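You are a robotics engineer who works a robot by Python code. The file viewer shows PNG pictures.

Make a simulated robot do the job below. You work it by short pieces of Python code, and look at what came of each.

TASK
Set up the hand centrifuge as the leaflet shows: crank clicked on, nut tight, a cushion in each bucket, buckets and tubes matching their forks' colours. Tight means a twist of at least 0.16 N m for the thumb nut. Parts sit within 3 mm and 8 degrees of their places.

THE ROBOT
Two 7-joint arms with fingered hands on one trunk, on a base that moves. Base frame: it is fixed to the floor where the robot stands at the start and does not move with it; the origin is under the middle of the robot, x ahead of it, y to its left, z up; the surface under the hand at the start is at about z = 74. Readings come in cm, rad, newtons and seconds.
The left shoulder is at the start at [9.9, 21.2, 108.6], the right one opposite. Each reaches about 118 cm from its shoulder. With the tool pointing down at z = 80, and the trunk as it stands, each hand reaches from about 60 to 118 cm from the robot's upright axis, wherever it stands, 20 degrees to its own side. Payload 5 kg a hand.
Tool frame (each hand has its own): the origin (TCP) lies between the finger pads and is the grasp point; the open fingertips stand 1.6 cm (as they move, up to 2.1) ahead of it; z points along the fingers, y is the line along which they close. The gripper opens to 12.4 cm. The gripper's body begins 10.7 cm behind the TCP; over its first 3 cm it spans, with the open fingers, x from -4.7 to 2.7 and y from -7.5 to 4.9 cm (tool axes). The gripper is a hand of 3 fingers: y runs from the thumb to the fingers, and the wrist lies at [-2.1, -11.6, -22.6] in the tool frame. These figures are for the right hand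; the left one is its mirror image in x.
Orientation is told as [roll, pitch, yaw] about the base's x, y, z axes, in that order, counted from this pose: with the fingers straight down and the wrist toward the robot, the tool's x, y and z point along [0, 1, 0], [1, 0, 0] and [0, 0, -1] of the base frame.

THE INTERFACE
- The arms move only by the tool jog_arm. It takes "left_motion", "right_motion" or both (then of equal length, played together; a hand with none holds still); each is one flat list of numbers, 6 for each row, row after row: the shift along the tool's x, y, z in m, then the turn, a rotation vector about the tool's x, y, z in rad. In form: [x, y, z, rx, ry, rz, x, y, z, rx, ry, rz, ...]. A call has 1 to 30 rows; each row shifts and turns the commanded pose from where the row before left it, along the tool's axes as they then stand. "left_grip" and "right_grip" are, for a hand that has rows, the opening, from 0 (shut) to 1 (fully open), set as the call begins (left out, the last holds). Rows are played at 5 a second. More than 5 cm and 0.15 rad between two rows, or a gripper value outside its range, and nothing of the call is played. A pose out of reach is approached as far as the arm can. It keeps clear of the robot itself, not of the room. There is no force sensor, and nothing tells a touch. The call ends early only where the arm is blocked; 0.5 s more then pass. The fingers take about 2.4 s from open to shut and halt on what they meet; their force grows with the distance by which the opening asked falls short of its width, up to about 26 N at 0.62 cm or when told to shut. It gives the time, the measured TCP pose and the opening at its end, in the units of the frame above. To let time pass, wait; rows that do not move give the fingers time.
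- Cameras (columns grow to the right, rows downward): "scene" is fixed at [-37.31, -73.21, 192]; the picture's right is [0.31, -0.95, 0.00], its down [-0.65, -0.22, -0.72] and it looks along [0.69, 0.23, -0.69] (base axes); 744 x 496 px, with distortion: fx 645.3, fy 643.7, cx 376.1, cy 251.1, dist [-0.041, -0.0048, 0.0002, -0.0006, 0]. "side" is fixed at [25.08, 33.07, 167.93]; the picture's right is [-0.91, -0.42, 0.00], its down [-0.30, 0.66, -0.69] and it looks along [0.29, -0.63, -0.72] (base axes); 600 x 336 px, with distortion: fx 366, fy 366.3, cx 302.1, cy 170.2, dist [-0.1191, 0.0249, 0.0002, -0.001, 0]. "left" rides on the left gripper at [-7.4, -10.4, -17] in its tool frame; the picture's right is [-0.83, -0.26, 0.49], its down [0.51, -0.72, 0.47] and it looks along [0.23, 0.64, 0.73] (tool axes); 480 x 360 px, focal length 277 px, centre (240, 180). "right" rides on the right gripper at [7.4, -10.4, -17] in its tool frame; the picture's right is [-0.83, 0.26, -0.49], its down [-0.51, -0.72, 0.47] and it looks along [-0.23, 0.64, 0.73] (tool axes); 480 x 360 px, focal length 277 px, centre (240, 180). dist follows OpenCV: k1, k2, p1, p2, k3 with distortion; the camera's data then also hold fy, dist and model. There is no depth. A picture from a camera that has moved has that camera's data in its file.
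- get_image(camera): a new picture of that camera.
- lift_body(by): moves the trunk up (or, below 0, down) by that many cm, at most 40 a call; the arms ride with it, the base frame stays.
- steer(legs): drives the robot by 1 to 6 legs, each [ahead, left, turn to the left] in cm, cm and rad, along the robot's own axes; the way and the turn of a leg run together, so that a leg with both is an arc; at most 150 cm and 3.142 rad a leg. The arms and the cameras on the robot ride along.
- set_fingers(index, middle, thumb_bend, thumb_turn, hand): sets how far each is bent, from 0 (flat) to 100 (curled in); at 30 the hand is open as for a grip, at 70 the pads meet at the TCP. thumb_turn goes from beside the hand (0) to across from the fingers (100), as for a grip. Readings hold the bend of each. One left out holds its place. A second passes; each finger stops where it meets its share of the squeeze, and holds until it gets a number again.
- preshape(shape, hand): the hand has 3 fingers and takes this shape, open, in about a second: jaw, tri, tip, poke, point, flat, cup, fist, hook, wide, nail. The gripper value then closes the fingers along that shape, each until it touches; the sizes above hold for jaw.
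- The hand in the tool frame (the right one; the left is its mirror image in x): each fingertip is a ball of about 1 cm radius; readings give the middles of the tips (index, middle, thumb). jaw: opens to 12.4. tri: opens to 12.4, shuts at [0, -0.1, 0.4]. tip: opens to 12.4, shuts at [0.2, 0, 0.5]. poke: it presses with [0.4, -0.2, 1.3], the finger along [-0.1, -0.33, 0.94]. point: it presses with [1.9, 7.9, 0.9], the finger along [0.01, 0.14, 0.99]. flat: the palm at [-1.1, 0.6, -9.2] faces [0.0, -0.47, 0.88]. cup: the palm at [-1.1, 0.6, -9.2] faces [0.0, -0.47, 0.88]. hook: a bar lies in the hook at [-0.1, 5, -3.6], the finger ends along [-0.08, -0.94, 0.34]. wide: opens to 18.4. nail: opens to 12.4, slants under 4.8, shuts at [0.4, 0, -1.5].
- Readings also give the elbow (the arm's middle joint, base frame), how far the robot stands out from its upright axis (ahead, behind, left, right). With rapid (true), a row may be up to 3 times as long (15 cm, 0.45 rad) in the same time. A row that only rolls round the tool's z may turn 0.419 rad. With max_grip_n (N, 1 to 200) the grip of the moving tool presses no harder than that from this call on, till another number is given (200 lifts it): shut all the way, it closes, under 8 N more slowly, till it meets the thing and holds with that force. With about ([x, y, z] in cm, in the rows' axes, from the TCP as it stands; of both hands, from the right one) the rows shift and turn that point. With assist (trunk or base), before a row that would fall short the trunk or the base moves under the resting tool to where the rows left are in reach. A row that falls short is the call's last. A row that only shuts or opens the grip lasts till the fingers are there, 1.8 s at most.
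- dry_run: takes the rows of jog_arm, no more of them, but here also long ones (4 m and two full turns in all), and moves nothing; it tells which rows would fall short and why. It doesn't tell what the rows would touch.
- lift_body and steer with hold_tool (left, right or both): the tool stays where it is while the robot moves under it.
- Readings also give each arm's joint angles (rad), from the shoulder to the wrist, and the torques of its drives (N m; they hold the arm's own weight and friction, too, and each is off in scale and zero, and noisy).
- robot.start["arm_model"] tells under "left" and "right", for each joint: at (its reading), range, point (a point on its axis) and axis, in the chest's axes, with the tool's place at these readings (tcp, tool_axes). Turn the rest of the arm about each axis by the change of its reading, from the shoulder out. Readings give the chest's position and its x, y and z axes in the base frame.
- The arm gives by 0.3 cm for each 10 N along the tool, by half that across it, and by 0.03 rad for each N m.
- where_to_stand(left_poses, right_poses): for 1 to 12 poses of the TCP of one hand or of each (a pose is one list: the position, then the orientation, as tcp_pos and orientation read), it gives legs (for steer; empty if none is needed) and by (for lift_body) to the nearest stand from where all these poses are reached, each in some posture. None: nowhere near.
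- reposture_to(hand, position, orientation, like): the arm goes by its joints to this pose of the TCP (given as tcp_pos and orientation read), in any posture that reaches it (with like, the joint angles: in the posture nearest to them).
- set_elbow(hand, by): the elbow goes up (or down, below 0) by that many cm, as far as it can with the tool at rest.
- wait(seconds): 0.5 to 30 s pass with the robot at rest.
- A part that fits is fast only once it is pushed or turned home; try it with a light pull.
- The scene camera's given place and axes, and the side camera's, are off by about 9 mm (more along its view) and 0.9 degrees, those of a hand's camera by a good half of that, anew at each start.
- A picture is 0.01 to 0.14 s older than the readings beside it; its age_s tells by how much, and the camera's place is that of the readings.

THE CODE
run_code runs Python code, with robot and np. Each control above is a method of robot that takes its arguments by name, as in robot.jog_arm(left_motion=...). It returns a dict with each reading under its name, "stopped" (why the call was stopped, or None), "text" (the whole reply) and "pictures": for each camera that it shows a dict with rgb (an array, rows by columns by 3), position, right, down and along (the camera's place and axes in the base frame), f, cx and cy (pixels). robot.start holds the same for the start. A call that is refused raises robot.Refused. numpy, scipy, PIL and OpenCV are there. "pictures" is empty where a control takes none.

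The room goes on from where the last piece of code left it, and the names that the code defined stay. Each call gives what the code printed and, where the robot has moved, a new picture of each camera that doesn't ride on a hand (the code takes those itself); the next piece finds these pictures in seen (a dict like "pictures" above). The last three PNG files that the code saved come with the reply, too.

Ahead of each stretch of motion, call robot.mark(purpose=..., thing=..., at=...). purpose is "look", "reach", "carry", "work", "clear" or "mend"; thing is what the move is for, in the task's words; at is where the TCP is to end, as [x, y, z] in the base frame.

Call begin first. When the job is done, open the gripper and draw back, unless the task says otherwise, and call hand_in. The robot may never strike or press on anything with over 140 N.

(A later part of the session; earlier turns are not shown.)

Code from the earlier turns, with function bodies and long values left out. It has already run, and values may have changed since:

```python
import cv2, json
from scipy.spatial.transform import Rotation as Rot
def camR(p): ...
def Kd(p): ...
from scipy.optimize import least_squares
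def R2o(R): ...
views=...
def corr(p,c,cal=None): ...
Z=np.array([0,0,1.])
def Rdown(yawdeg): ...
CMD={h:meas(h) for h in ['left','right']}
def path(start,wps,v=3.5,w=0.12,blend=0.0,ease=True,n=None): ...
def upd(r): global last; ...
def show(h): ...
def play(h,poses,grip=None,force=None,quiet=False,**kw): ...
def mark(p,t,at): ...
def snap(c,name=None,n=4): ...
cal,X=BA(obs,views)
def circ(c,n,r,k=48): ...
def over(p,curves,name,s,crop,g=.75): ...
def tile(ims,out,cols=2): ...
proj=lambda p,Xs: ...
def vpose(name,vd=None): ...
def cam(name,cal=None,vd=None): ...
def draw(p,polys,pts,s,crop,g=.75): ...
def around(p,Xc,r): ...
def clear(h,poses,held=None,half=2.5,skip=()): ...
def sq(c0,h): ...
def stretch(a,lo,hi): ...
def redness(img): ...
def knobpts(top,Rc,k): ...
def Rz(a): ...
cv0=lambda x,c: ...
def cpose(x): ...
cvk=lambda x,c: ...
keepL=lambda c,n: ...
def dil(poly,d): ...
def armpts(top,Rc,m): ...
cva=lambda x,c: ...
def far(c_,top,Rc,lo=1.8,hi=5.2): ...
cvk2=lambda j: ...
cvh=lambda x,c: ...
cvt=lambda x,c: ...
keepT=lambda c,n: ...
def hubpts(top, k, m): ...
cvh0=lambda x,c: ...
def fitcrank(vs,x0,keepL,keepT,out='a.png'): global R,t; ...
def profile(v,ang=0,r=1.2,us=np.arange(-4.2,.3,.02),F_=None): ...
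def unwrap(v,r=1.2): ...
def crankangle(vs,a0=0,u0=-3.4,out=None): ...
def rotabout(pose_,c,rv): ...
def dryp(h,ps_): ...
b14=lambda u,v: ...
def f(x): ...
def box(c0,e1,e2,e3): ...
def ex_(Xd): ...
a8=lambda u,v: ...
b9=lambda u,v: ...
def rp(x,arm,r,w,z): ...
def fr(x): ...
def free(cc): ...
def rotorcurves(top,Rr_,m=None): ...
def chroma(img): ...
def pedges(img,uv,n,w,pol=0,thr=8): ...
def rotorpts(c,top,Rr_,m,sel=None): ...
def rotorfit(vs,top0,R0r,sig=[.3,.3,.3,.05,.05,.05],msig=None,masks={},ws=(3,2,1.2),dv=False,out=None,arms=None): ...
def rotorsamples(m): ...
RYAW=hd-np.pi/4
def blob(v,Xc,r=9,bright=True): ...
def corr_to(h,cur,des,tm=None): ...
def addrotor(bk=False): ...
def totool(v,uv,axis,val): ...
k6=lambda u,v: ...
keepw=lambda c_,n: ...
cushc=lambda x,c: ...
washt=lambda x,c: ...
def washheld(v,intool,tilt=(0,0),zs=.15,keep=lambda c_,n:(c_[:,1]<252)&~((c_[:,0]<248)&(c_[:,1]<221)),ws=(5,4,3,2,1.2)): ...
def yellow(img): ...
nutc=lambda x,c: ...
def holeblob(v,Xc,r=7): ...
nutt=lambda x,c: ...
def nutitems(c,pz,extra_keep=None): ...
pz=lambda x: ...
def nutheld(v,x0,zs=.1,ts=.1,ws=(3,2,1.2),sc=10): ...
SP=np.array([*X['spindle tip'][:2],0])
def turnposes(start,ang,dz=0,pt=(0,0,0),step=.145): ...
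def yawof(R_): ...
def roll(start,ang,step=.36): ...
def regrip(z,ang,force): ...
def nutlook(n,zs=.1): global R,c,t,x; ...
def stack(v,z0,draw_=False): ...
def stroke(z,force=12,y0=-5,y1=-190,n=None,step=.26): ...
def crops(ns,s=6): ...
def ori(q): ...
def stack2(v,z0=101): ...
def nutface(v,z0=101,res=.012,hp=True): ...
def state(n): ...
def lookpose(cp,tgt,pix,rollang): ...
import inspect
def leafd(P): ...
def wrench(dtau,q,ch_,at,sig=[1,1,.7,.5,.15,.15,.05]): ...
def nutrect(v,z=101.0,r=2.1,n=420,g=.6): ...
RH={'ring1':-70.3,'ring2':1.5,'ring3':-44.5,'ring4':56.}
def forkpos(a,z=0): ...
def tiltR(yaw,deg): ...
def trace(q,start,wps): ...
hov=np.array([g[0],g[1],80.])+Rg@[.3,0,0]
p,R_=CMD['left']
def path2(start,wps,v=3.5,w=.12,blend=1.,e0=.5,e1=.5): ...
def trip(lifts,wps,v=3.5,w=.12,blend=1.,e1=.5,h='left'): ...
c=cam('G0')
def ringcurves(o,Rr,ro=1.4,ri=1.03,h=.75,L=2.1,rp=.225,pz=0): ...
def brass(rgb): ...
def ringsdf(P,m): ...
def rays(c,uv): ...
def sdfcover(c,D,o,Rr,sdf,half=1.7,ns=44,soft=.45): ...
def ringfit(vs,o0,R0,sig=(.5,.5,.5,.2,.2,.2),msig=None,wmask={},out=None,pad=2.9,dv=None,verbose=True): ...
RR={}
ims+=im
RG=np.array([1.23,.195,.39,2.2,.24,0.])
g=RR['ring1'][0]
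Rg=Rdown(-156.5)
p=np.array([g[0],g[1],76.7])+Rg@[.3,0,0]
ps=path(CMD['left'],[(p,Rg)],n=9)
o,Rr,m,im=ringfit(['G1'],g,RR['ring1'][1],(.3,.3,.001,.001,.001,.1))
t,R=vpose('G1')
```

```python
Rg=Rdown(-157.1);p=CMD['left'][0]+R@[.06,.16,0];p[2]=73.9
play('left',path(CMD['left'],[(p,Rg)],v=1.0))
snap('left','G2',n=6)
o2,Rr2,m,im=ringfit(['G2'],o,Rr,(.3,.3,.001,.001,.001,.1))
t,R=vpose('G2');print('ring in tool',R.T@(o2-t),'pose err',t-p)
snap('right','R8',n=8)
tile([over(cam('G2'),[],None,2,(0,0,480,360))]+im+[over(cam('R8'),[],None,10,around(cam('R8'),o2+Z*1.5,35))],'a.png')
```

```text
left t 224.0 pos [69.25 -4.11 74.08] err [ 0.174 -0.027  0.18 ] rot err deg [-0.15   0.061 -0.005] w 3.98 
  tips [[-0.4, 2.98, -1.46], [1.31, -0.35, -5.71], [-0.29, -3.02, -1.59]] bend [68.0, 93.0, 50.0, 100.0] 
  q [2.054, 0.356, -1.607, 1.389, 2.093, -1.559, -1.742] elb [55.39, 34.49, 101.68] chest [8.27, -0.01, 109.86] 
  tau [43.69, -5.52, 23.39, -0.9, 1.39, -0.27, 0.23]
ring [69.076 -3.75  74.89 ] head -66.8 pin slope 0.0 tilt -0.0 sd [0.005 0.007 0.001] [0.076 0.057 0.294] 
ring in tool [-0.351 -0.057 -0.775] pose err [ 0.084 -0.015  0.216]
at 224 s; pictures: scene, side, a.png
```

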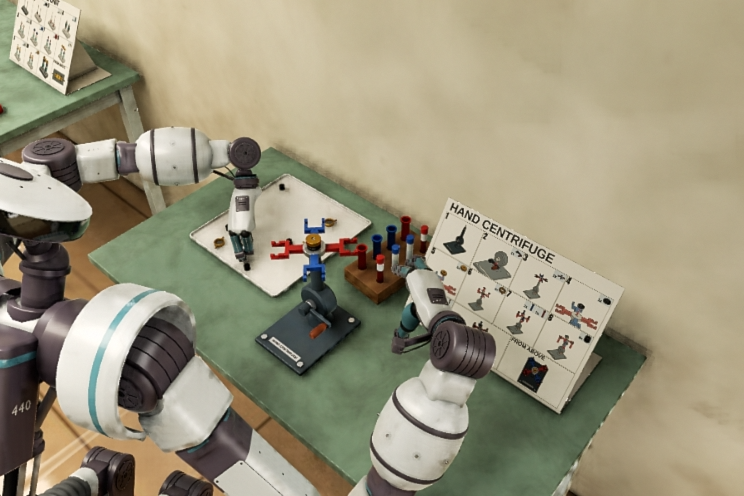

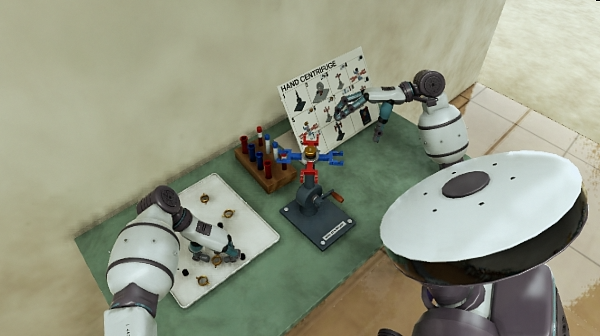

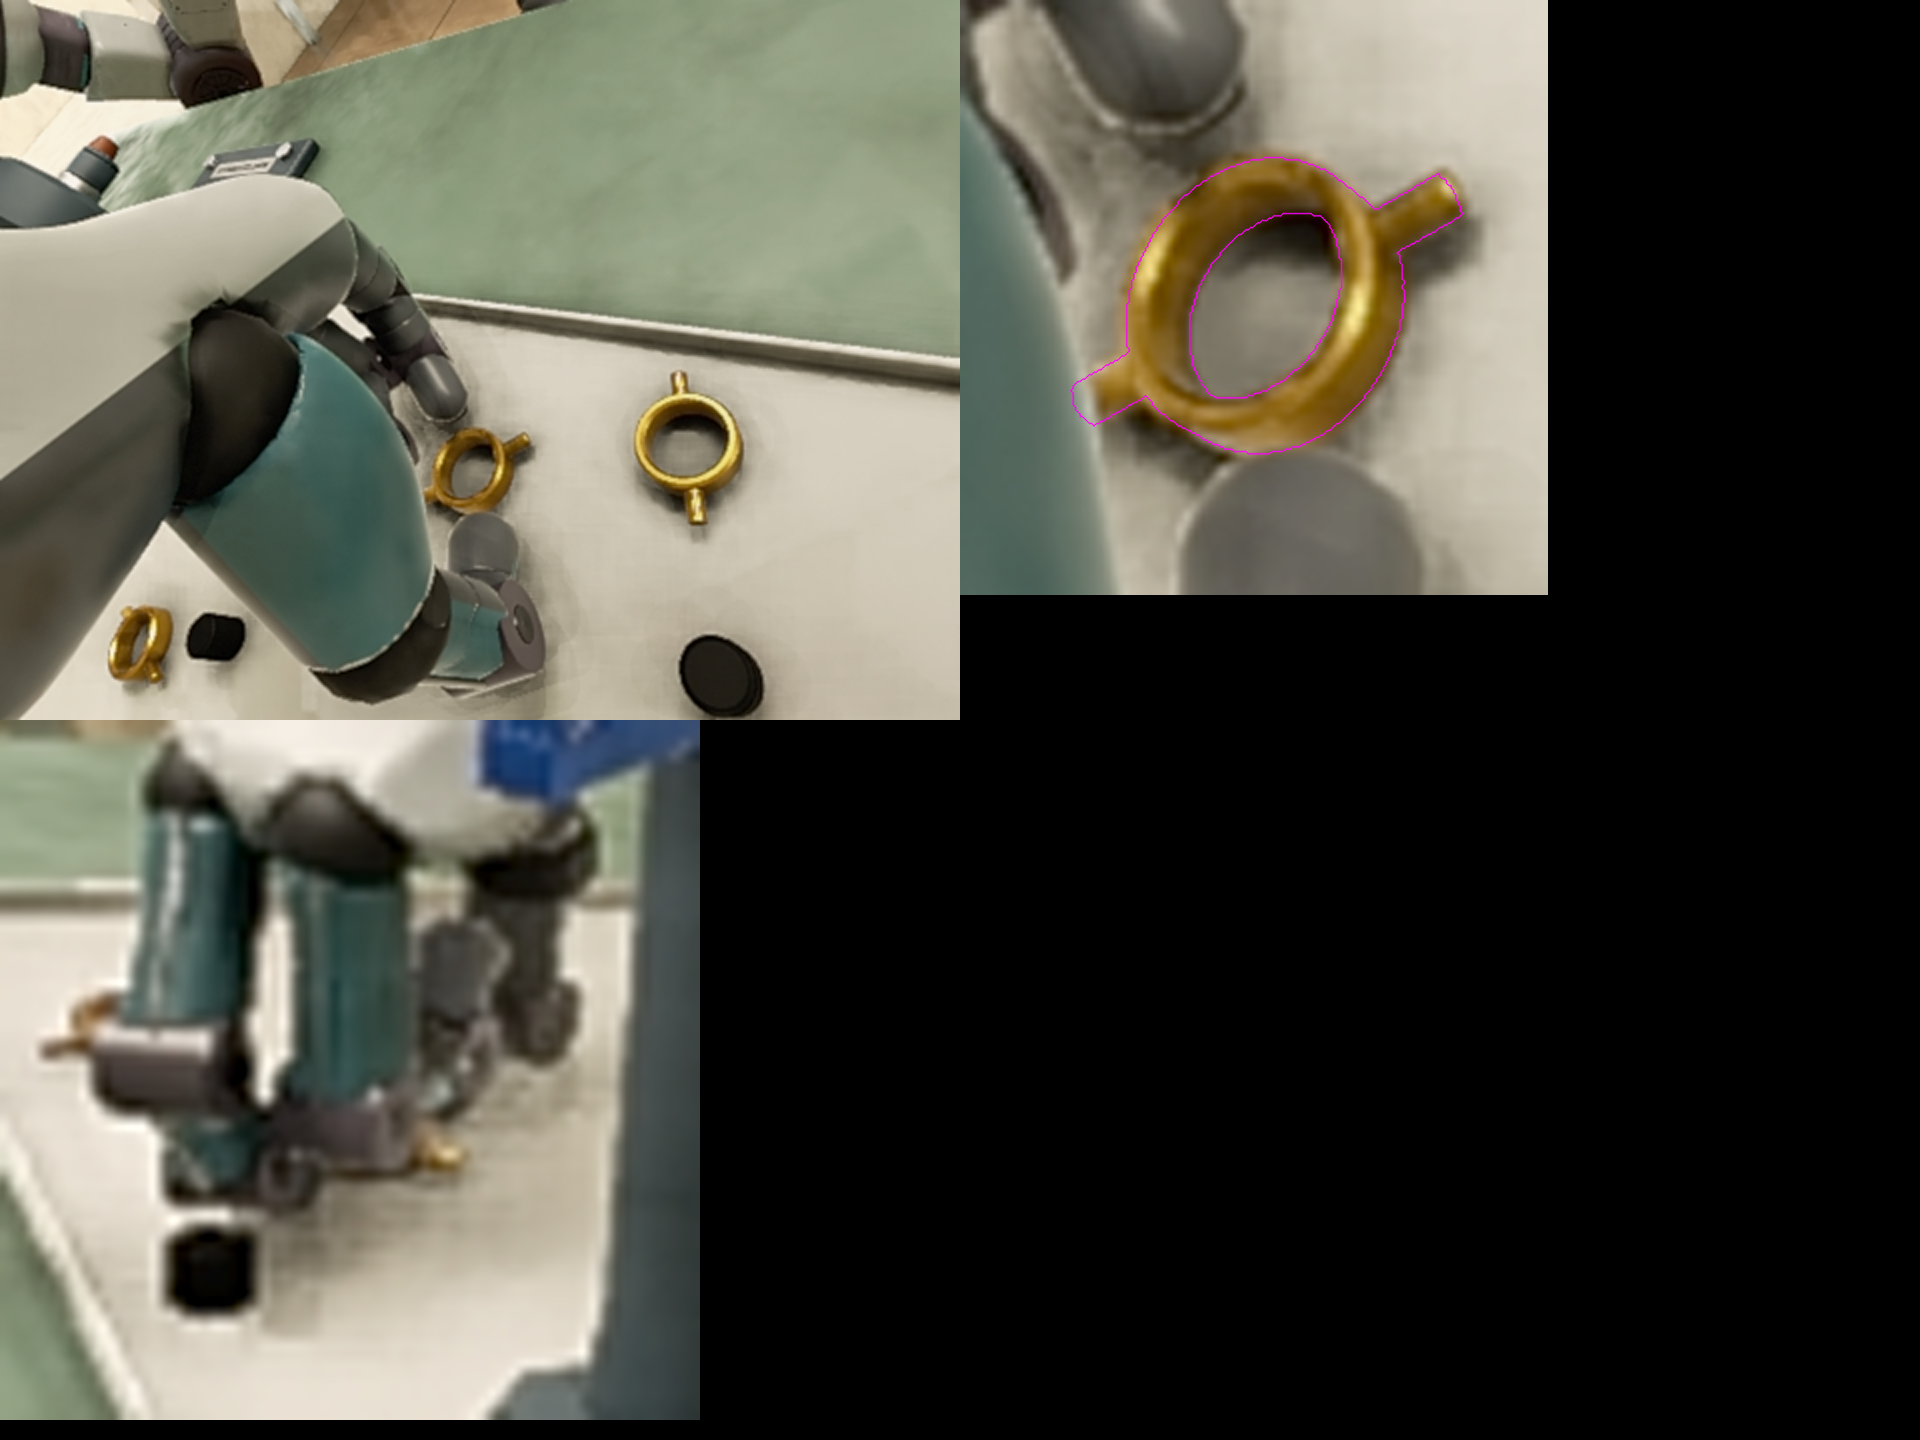

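```python
p,Rg=CMD['left'];p=p-Z*.08
play('left',[(p,Rg)]*6,grip=0,force=5)
snap('left','G3',n=4)
mark('carry','ring',forkpos(1,98))
play('left',[(p+Z*z,Rg) for z in (.4,1.1,1.9,2.7)])
snap('left','G4',n=6)
t,R=vpose('G4');t2,R2=vpose('G2');hp=R2.T@(o2-t2);hR=R2.T@Rr2
o4,R4,m,im=ringfit(['G4'],t+R@hp,R@hR,(.1,.1,.4,.3,.3,.2))
print('in tool',R.T@(o4-t))
tile([over(cam('G3'),[],None,10,(205,200,275,270)),over(cam('G4'),[],None,10,(205,200,275,270))]+im,'a.png')
```

```text
left t 226.2 pos [69.24 -4.12 73.88] err [ 0.164 -0.037  0.06 ] rot err deg [-0.128  0.008 -0.005] w 2.23 
  tips [[-0.47, 1.95, -1.37], [1.23, -0.42, -6.81], [-0.24, -2.39, -1.67]] bend [72.0, 99.0, 50.0, 100.0] 
  q [2.054, 0.354, -1.607, 1.386, 2.091, -1.56, -1.744] elb [55.64, 34.32, 102.05] chest [8.24, 0.0, 109.87] 
  tau [41.53, -5.04, 23.38, -0.05, 1.34, -0.47, 0.15]
left t 227.5 pos [69.19 -4.05 76.57] err [0.114 0.033 0.05 ] rot err deg [-0.128  0.008 -0.005] w 1.99 
  tips [[-0.51, 1.87, -1.39], [1.2, -0.42, -6.87], [-0.26, -2.4, -1.59]] bend [73.0, 100.0, 50.0, 100.0] 
  q [2.073, 0.363, -1.581, 1.405, 2.103, -1.583, -1.716] elb [55.38, 34.75, 102.8] chest [8.25, 0.01, 109.86] 
  tau [41.62, -6.16, 23.29, -0.91, 1.62, -0.55, 0.33]
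ring [68.951 -3.74  76.602] head -60.4 pin slope 3.2 tilt -17.7 sd [0.023 0.033 0.055] [0.9   0.684 0.402] 
in tool [-0.336  0.082 -0.071]
at 227 s; pictures: scene, side, a.png
```

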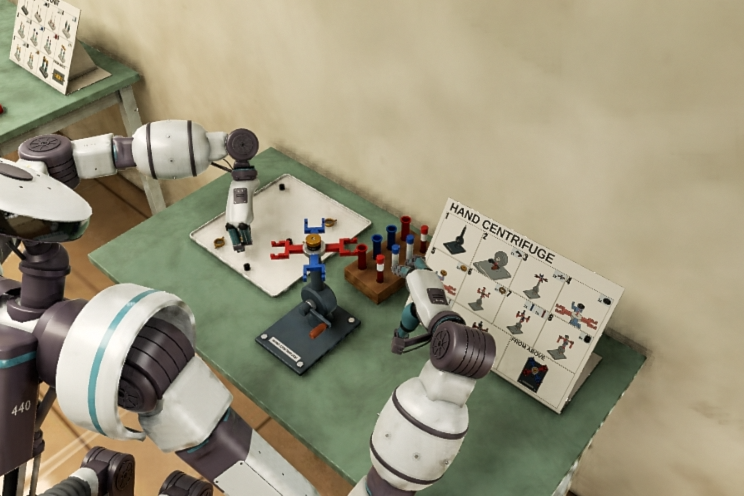

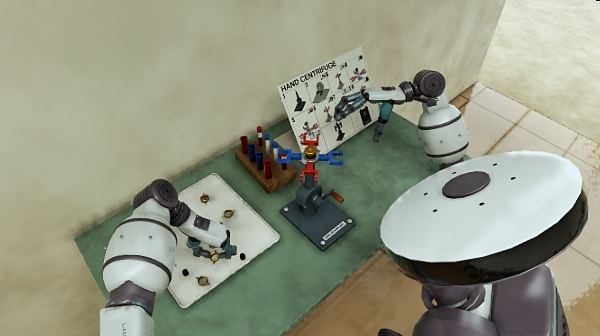

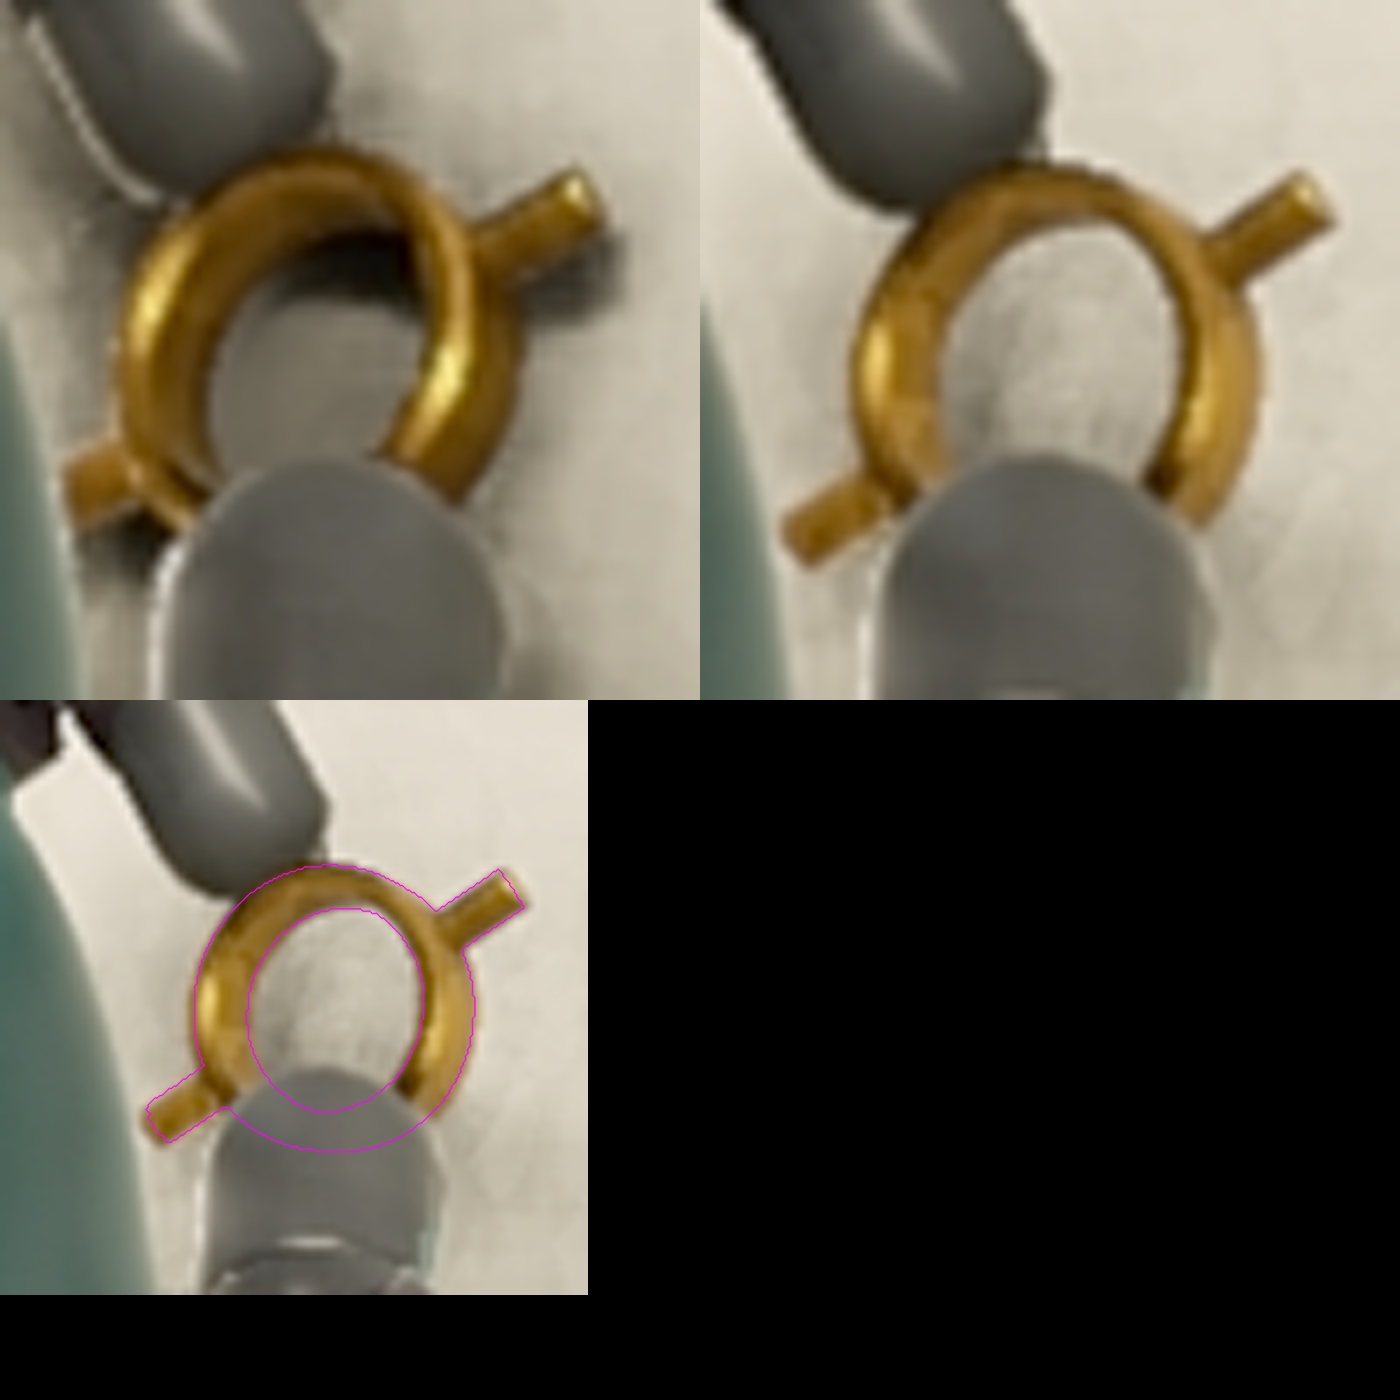

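```python
def handmask(uv,c):
    a=c['rgb'].astype(float);b=brass(c['rgb']);L=a.mean(2)
    m=((b<.15)&(L<125)).astype(np.uint8);m=cv2.morphologyEx(m,cv2.MORPH_OPEN,np.ones((4,4),np.uint8));m=cv2.dilate(m,np.ones((3,3),np.uint8))
    return 1.-m[uv[:,1],uv[:,0]]
upd(robot.wait(seconds=1.5));show('left')
snap('left','G5',n=6);snap('right','R9',n=8)
ims=[]
for v in ['G4','G5']:
    t,R=vpose(v);o5,R5,m,im=ringfit([v],o4,R4,(.3,.3,.4,.3,.3,.2),wmask={v:handmask});print('in tool',R.T@(o5-t));ims+=im
snap('side','s_',n=8)
tile(ims+[over(cam('R9'),[],None,10,around(cam('R9'),o5,30)),over(cam('s_'),[],None,15,around(cam('s_'),o5,20))],'a.png')
```

```text
left t 229.0 pos [69.19 -4.06 76.55] err [0.114 0.023 0.03 ] rot err deg [-0.15   0.061 -0.005] w 1.99 
  tips [[-0.51, 1.87, -1.39], [1.2, -0.42, -6.87], [-0.26, -2.4, -1.59]] bend [73.0, 100.0, 50.0, 100.0] 
  q [2.073, 0.363, -1.581, 1.405, 2.103, -1.585, -1.717] elb [55.38, 34.75, 102.8] chest [8.26, 0.0, 109.86] 
  tau [42.88, -5.11, 24.53, -0.64, 1.74, -0.46, 0.33]
ring [69.069 -3.617 76.82 ] head -61.4 pin slope 1.5 tilt -15.3 sd [0.026 0.035 0.058] [0.886 0.636 0.321] 
in tool [-0.404 -0.074 -0.289]
ring [69.026 -3.684 76.7  ] head -60.3 pin slope 3.1 tilt -16.2 sd [0.025 0.034 0.058] [1.059 0.692 0.33 ] 
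in tool [-0.367 -0.008 -0.183]
at 229 s; pictures: scene, side, a.png
```

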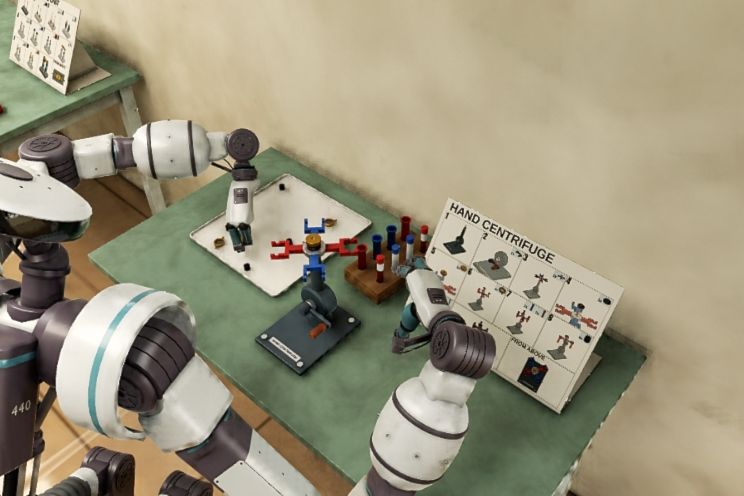

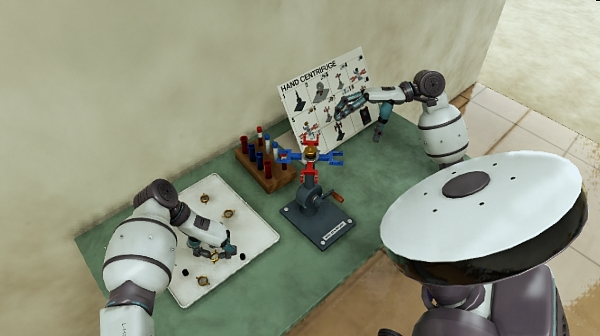

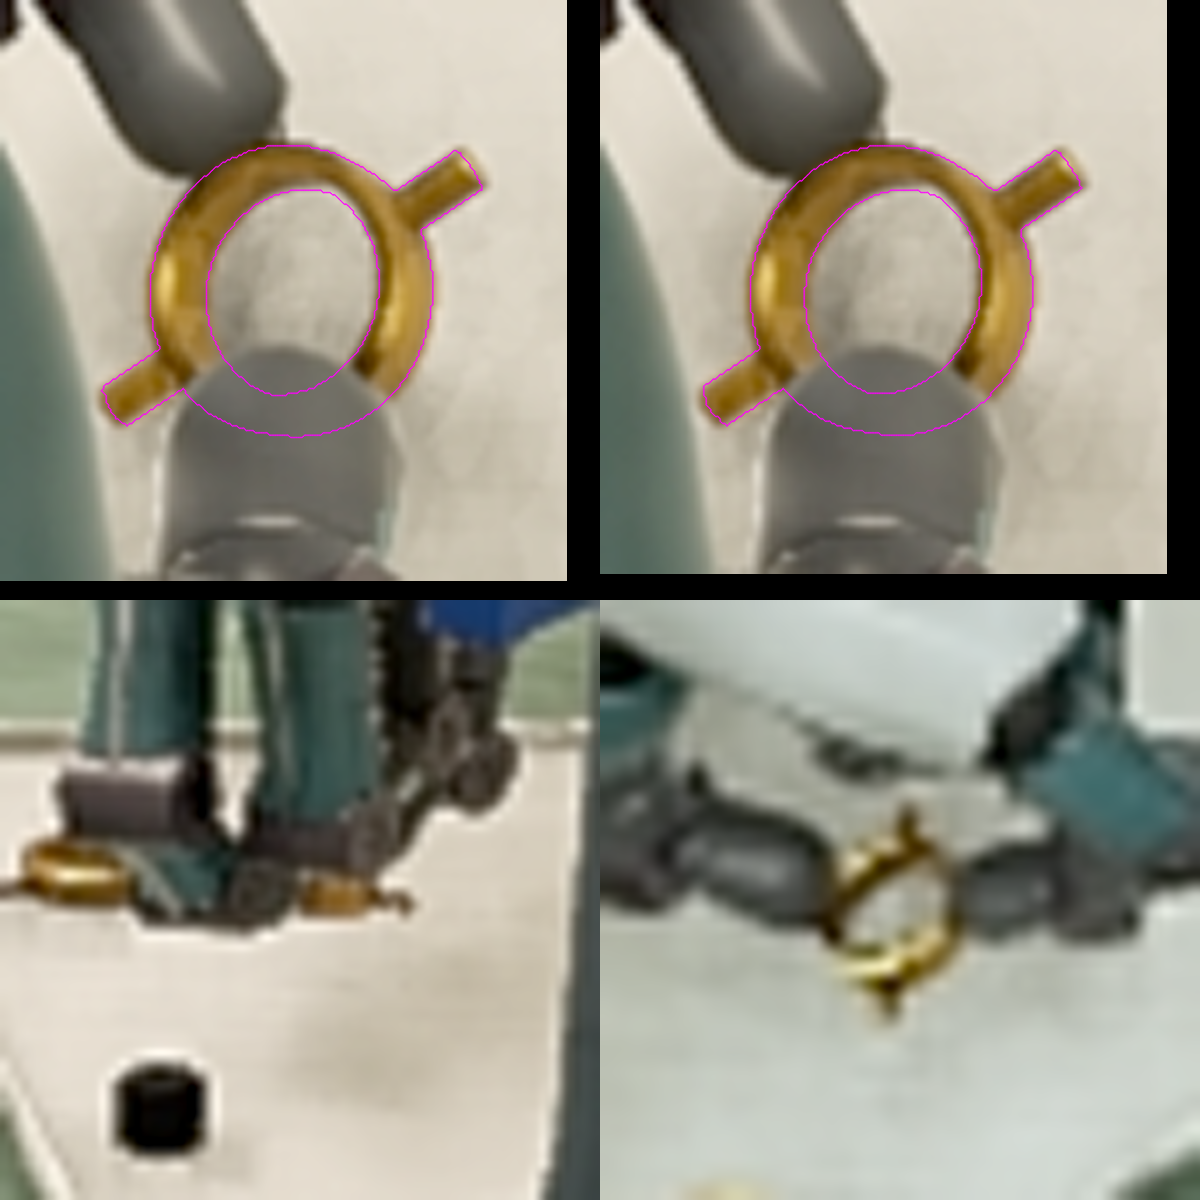

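```python
d=np.abs(views['G4'][1]['rgb'].astype(float)-views['G5'][1]['rgb'])[210:262,215:270];print('diff',d.mean(),d.max())
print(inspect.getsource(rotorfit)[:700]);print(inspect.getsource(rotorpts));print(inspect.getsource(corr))
res={}
for v in ['T9','T12','T5','R7']:
    res[v]=rotorfit([v],SP+Z*98.88,Rz(RYAW),[.3,.3,.3,.003,.003,.02],(4,2.5,1.5),None)
def notchcurves(top,Rr_,a,rn=7.8,hm=.55,hw=.3,dp=.65,dc=.25):
    Ra=Rr_@Rz(a*np.pi/2);out=[]
    pl=[(6.06,0),(rn-hm,0),(rn-hw,-dc),(rn-hw,-dp),(rn+hw,-dp),(rn+hw,-dc),(rn+hm,0),(8.95,0),(8.95,-1.14),(6.06,-1.14)]
    for y in(2.18,1.52,-1.52,-2.18): out.append(np.array([top+Ra@[x,y,z-.05] for x,z in pl]))
    return out
ims=[]
for v,a in [('T9',3),('T9',2),('R7',0),('R7',2)]:
    c=cam(v);top,Rt,_=res[v];o=top+Rt@Rz(a*np.pi/2)@[7.5,0,-.5];r=38 if v[0]=='T' else 30
    ims.append(over(c,[],None,900//(2*r),around(c,o,r),g=.6));ims.append(over(c,notchcurves(top,Rt,a),None,900//(2*r),around(c,o,r),g=.6))
tile(ims[:4],'a.png');tile(ims[4:],'b.png')
```

```text
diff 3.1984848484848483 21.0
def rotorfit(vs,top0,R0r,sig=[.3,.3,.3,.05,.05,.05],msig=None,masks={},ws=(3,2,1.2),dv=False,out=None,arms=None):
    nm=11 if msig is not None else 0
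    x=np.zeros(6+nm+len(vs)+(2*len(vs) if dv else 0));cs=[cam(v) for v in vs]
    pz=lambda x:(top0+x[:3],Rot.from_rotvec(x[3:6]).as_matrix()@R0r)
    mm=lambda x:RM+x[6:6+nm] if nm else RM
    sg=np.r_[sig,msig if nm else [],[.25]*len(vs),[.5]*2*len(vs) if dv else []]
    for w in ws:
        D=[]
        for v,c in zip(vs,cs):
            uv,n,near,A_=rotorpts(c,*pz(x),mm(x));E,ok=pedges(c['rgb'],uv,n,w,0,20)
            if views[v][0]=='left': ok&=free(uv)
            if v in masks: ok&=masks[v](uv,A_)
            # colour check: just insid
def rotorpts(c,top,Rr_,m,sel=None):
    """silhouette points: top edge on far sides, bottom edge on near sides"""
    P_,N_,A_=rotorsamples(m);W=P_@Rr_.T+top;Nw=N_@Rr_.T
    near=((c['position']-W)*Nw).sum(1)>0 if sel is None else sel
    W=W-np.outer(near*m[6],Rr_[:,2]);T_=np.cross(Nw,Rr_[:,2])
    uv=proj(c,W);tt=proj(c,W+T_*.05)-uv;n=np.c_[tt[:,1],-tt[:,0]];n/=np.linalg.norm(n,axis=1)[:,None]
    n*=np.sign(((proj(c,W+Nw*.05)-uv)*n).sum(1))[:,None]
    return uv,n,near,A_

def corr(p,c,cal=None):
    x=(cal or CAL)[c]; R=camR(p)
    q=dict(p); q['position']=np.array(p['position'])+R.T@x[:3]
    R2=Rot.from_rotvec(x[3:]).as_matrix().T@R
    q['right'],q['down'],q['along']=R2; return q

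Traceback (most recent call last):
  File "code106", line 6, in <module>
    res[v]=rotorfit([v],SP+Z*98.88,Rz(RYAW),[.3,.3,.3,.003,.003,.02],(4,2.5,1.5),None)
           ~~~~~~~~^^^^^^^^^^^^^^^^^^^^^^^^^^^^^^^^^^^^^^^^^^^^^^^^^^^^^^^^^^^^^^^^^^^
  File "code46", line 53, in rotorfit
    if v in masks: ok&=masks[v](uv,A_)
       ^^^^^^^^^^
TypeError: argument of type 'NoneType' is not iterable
at 229 s; pictures: none, as the robot has not moved
```

```python
res={}
for v in ['T9','T12','T5','R7']:
    res[v]=rotorfit([v],SP+Z*98.88,Rz(RYAW),sig=[.3,.3,.3,.003,.003,.02],ws=(4,2.5,1.5))
def notchcurves(top,Rr_,a,rn=7.8,hm=.55,hw=.3,dp=.65,dc=.25):
    Ra=Rr_@Rz(a*np.pi/2);out=[]
    pl=[(6.06,0),(rn-hm,0),(rn-hw,-dc),(rn-hw,-dp),(rn+hw,-dp),(rn+hw,-dc),(rn+hm,0),(8.95,0),(8.95,-1.14),(6.06,-1.14)]
    for y in(2.18,1.52,-1.52,-2.18): out.append(np.array([top+Ra@[x,y,z-.05] for x,z in pl]))
    return out
ims=[]
for v,a in [('T9',3),('T9',2),('R7',0),('R7',2)]:
    c=cam(v);top,Rt,_=res[v];o=top+Rt@Rz(a*np.pi/2)@[7.5,0,-.5];r=38 if v[0]=='T' else 30
    ims.append(over(c,[],None,900//(2*r),around(c,o,r),g=.6));ims.append(over(c,notchcurves(top,Rt,a),None,900//(2*r),around(c,o,r),g=.6))
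tile(ims[:4],'a.png');tile(ims[4:],'b.png')
```

```text
rotor [ 52.501 -31.628  98.891] tilt deg [0.052 0.108] yaw -68.3733299414321 sd [0.006 0.009 0.019] [0.145 0.122 0.056] n [np.int64(218)] rest [-0.161] res 0.23747947008998294
rotor [ 52.466 -31.648  98.705] tilt deg [0.007 0.561] yaw -68.47595245274123 sd [0.01  0.011 0.022] [0.193 0.118 0.053] n [np.int64(215)] rest [-0.139] res 0.2963408646703228
rotor [ 52.403 -31.672  98.702] tilt deg [-0.123  0.296] yaw -68.60676478737534 sd [0.012 0.01  0.025] [0.147 0.143 0.062] n [np.int64(218)] rest [-0.193] res 0.30555988098846937
rotor [ 52.316 -31.912  98.781] tilt deg [ 0.075 -0.103] yaw -68.67920418886428 sd [0.06  0.053 0.02 ] [0.066 0.088 0.198] n [np.int64(208)] rest [-0.162] res 0.22313161243508994
at 229 s; pictures: a.png, b.png
```

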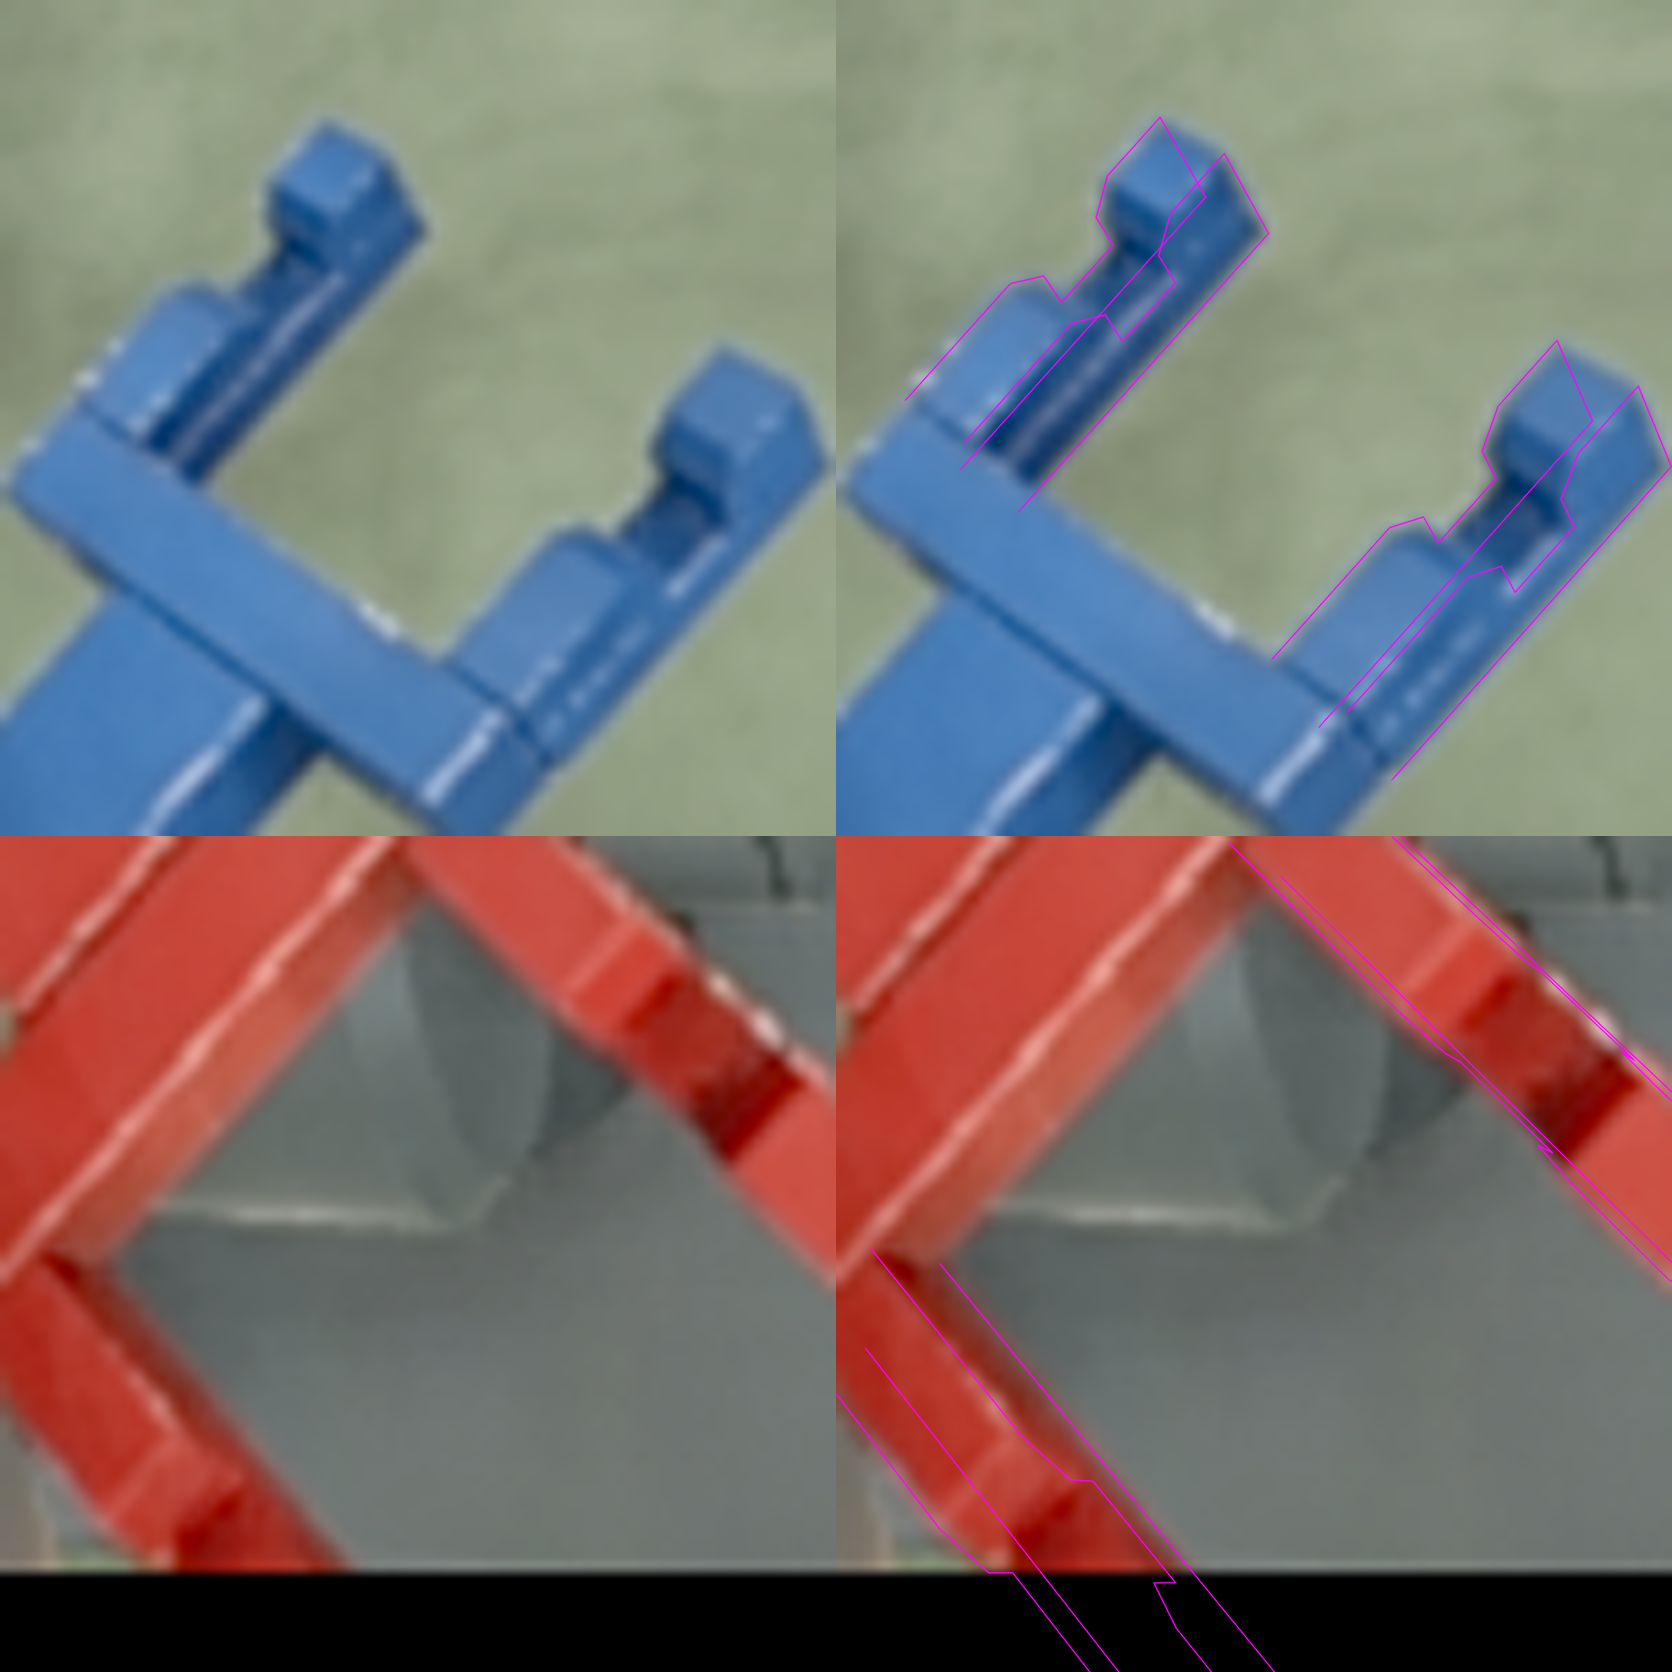

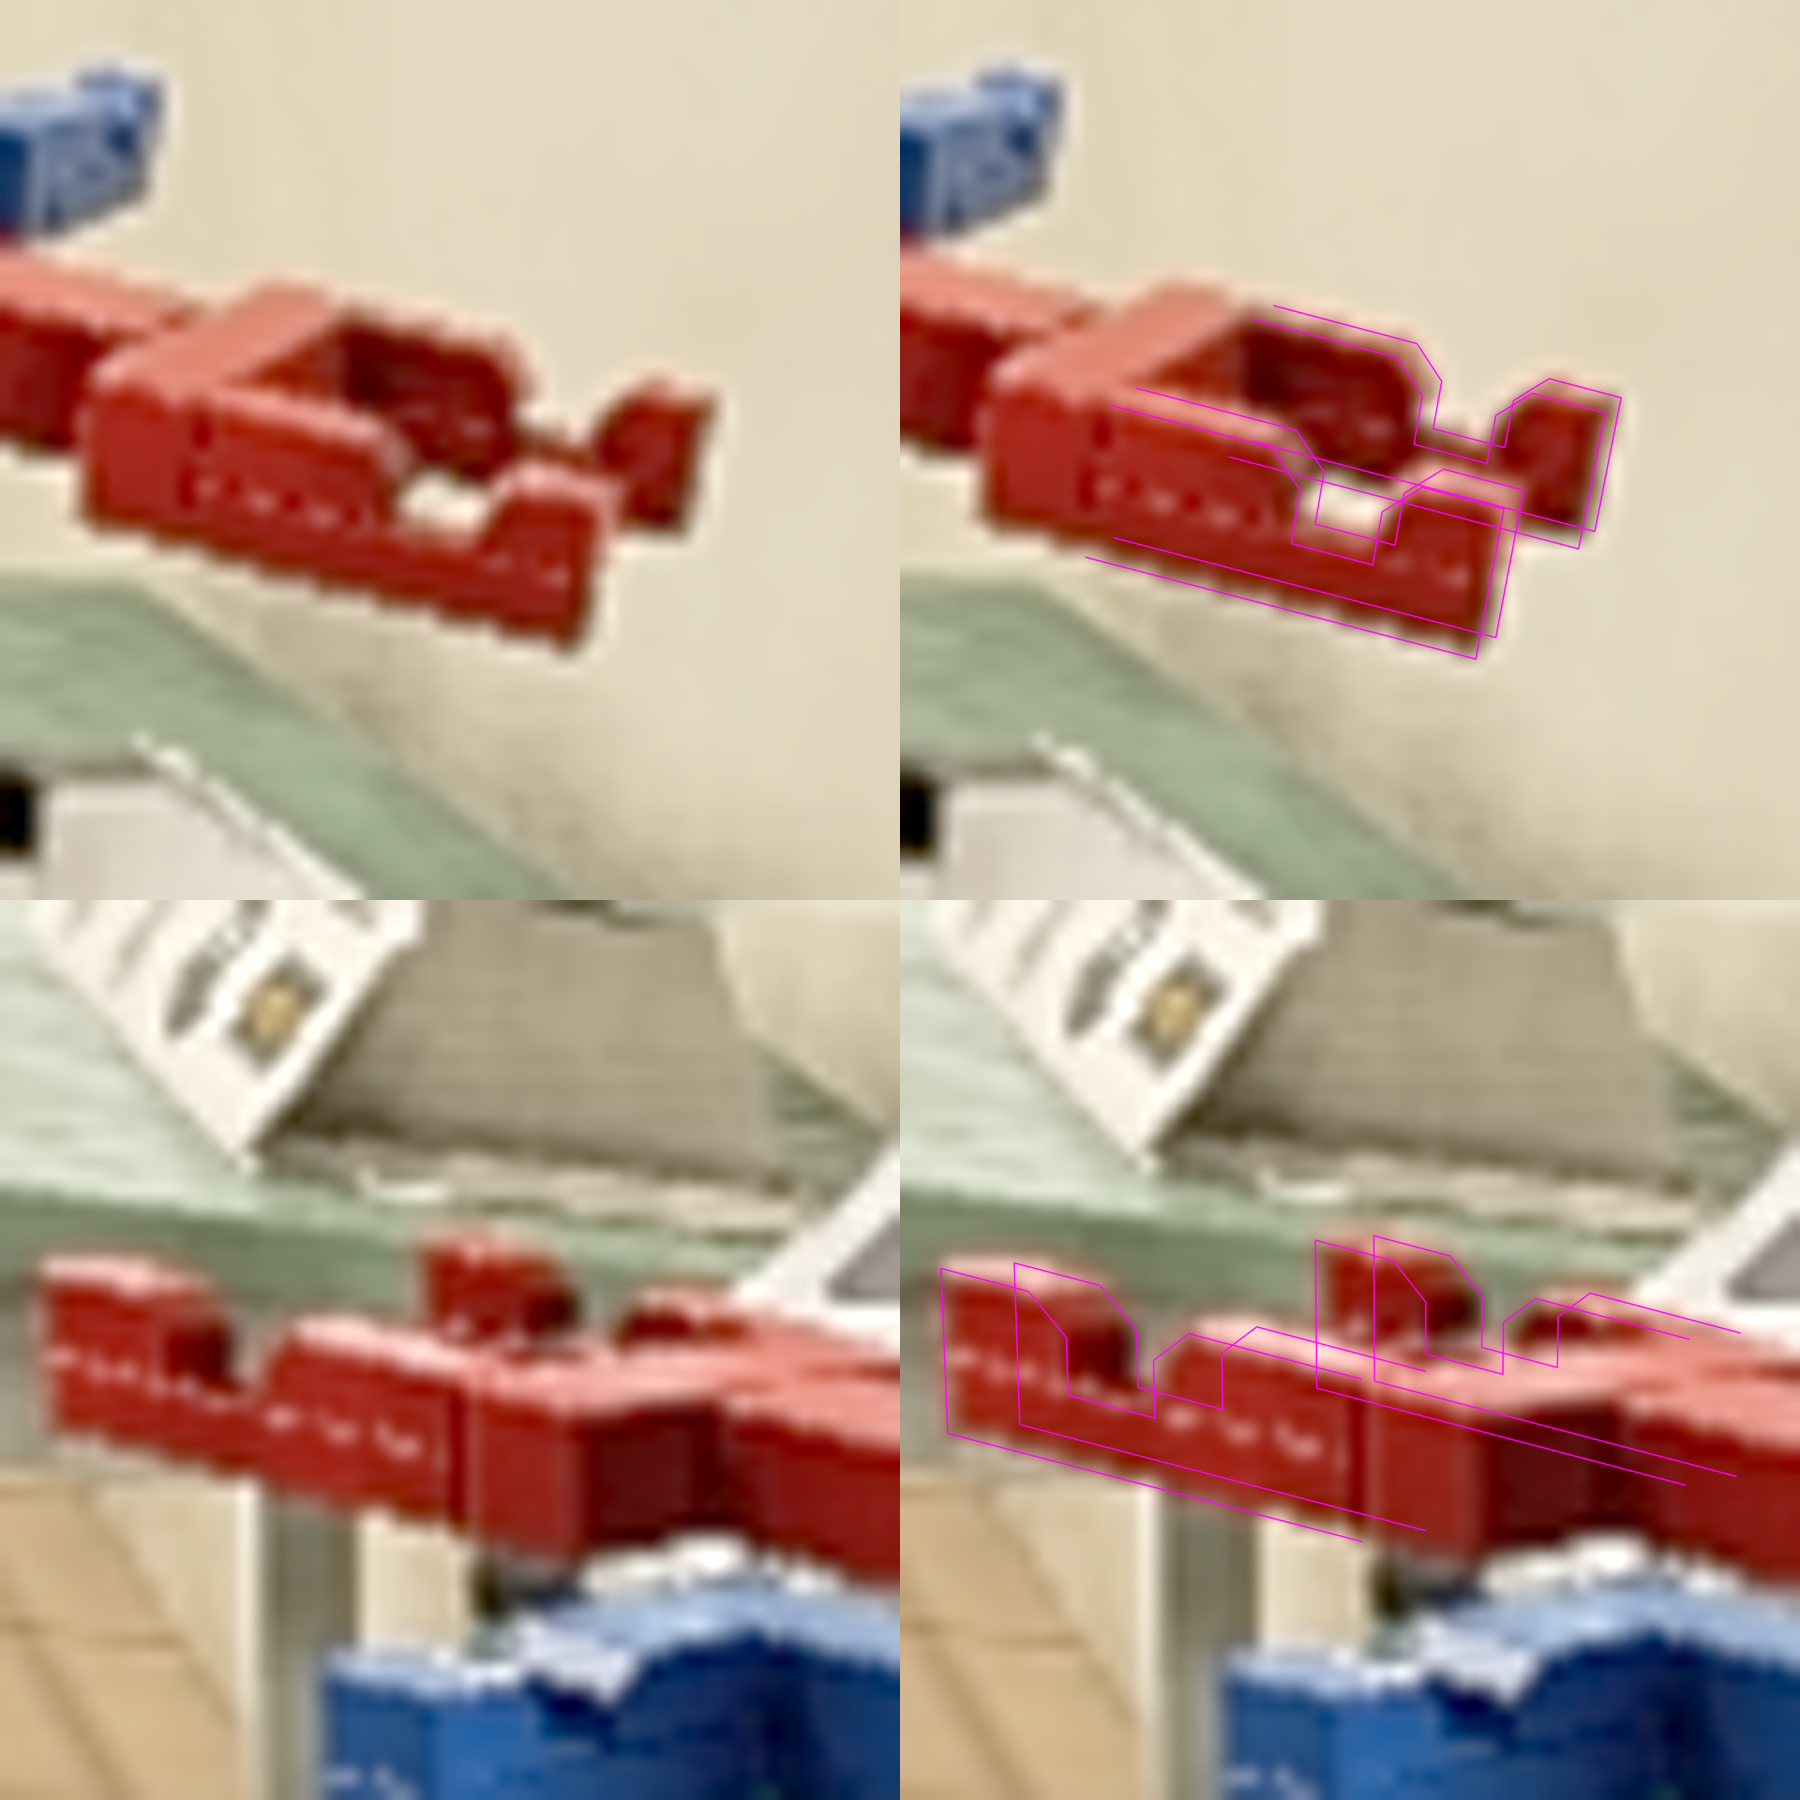

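```python
HT=98.78;SEAT=HT-.05-.65+.24;RYAW=np.radians(-68.55);HUBZ=HT;addrotor()
def reg(v,verbose=True):
    import io,contextlib
    b=io.StringIO()
    with contextlib.redirect_stdout(b):
        top,Rt,_=rotorfit([v],SP+Z*HT,Rz(RYAW),sig=[.3,.3,.3,.002,.002,.01] if views[v][0]=='left' else [.15,.15,.3,.002,.002,.003],ws=(4,2.5,1.5))
    if verbose: print(v,b.getvalue().strip())
    dR=Rz(RYAW)@Rt.T;c=dict(cam(v));c['position']=SP+Z*HT+dR@(c['position']-top)
    for k in('right','down','along'): c[k]=dR@c[k]
    t,R=vpose(v);return c,(SP+Z*HT+dR@(t-top),dR@R)
def alignpins(Rh,hR,a):
    e=Rh@hR[:,0];tg=Rz(RYAW+a*np.pi/2)[:,1];tg=tg*np.sign(tg@e)
    ang=np.arctan2(np.cross(e,tg)[2],e[:2]@tg[:2]);Rh=Rz(ang)@Rh;e=Rh@hR[:,0]
    return Rot.align_vectors([tg],[e])[0].as_matrix()@Rh
t,R=vpose('G5');hp=np.array([-.38,-.04,-.23]);hR=R.T@R5
a=1;Rp=alignpins(Rdown(-158.55),hR,a);tp=forkpos(a,SEAT+2.6)-Rp@hp;print(tp,R2o(Rp))
p,R_=CMD['left']
ps=path2(CMD['left'],[(p+Z*6+[0,-1,0],R_),(np.array([65,-17.,101]),Rp),(tp+Z*2.5+[1.2,2.5,0],Rp),(tp,Rp)],v=3,w=.1,e1=.4)
print(len(ps),clear('left',ps,held=[[*hp,2.2]],half=4),dryp('left',ps+[(tp-Z*2.6,Rp)]))
```

```text
[ 59.757 -29.226 100.671] [-0.052 -0.006 -2.887]
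16 [((0.0, 15), ('hand', 'arm1')), ((0.4, 15), ('held', 'arm1')), ((0.4, 15), ('held', 'pr1-1')), ((0.4, 15), ('held', 'pr11')), ((0.6, 15), ('hand', 'stud')), ((0.6, 15), ('held', 'bar1'))] True
at 229 s; pictures: scene, side
```

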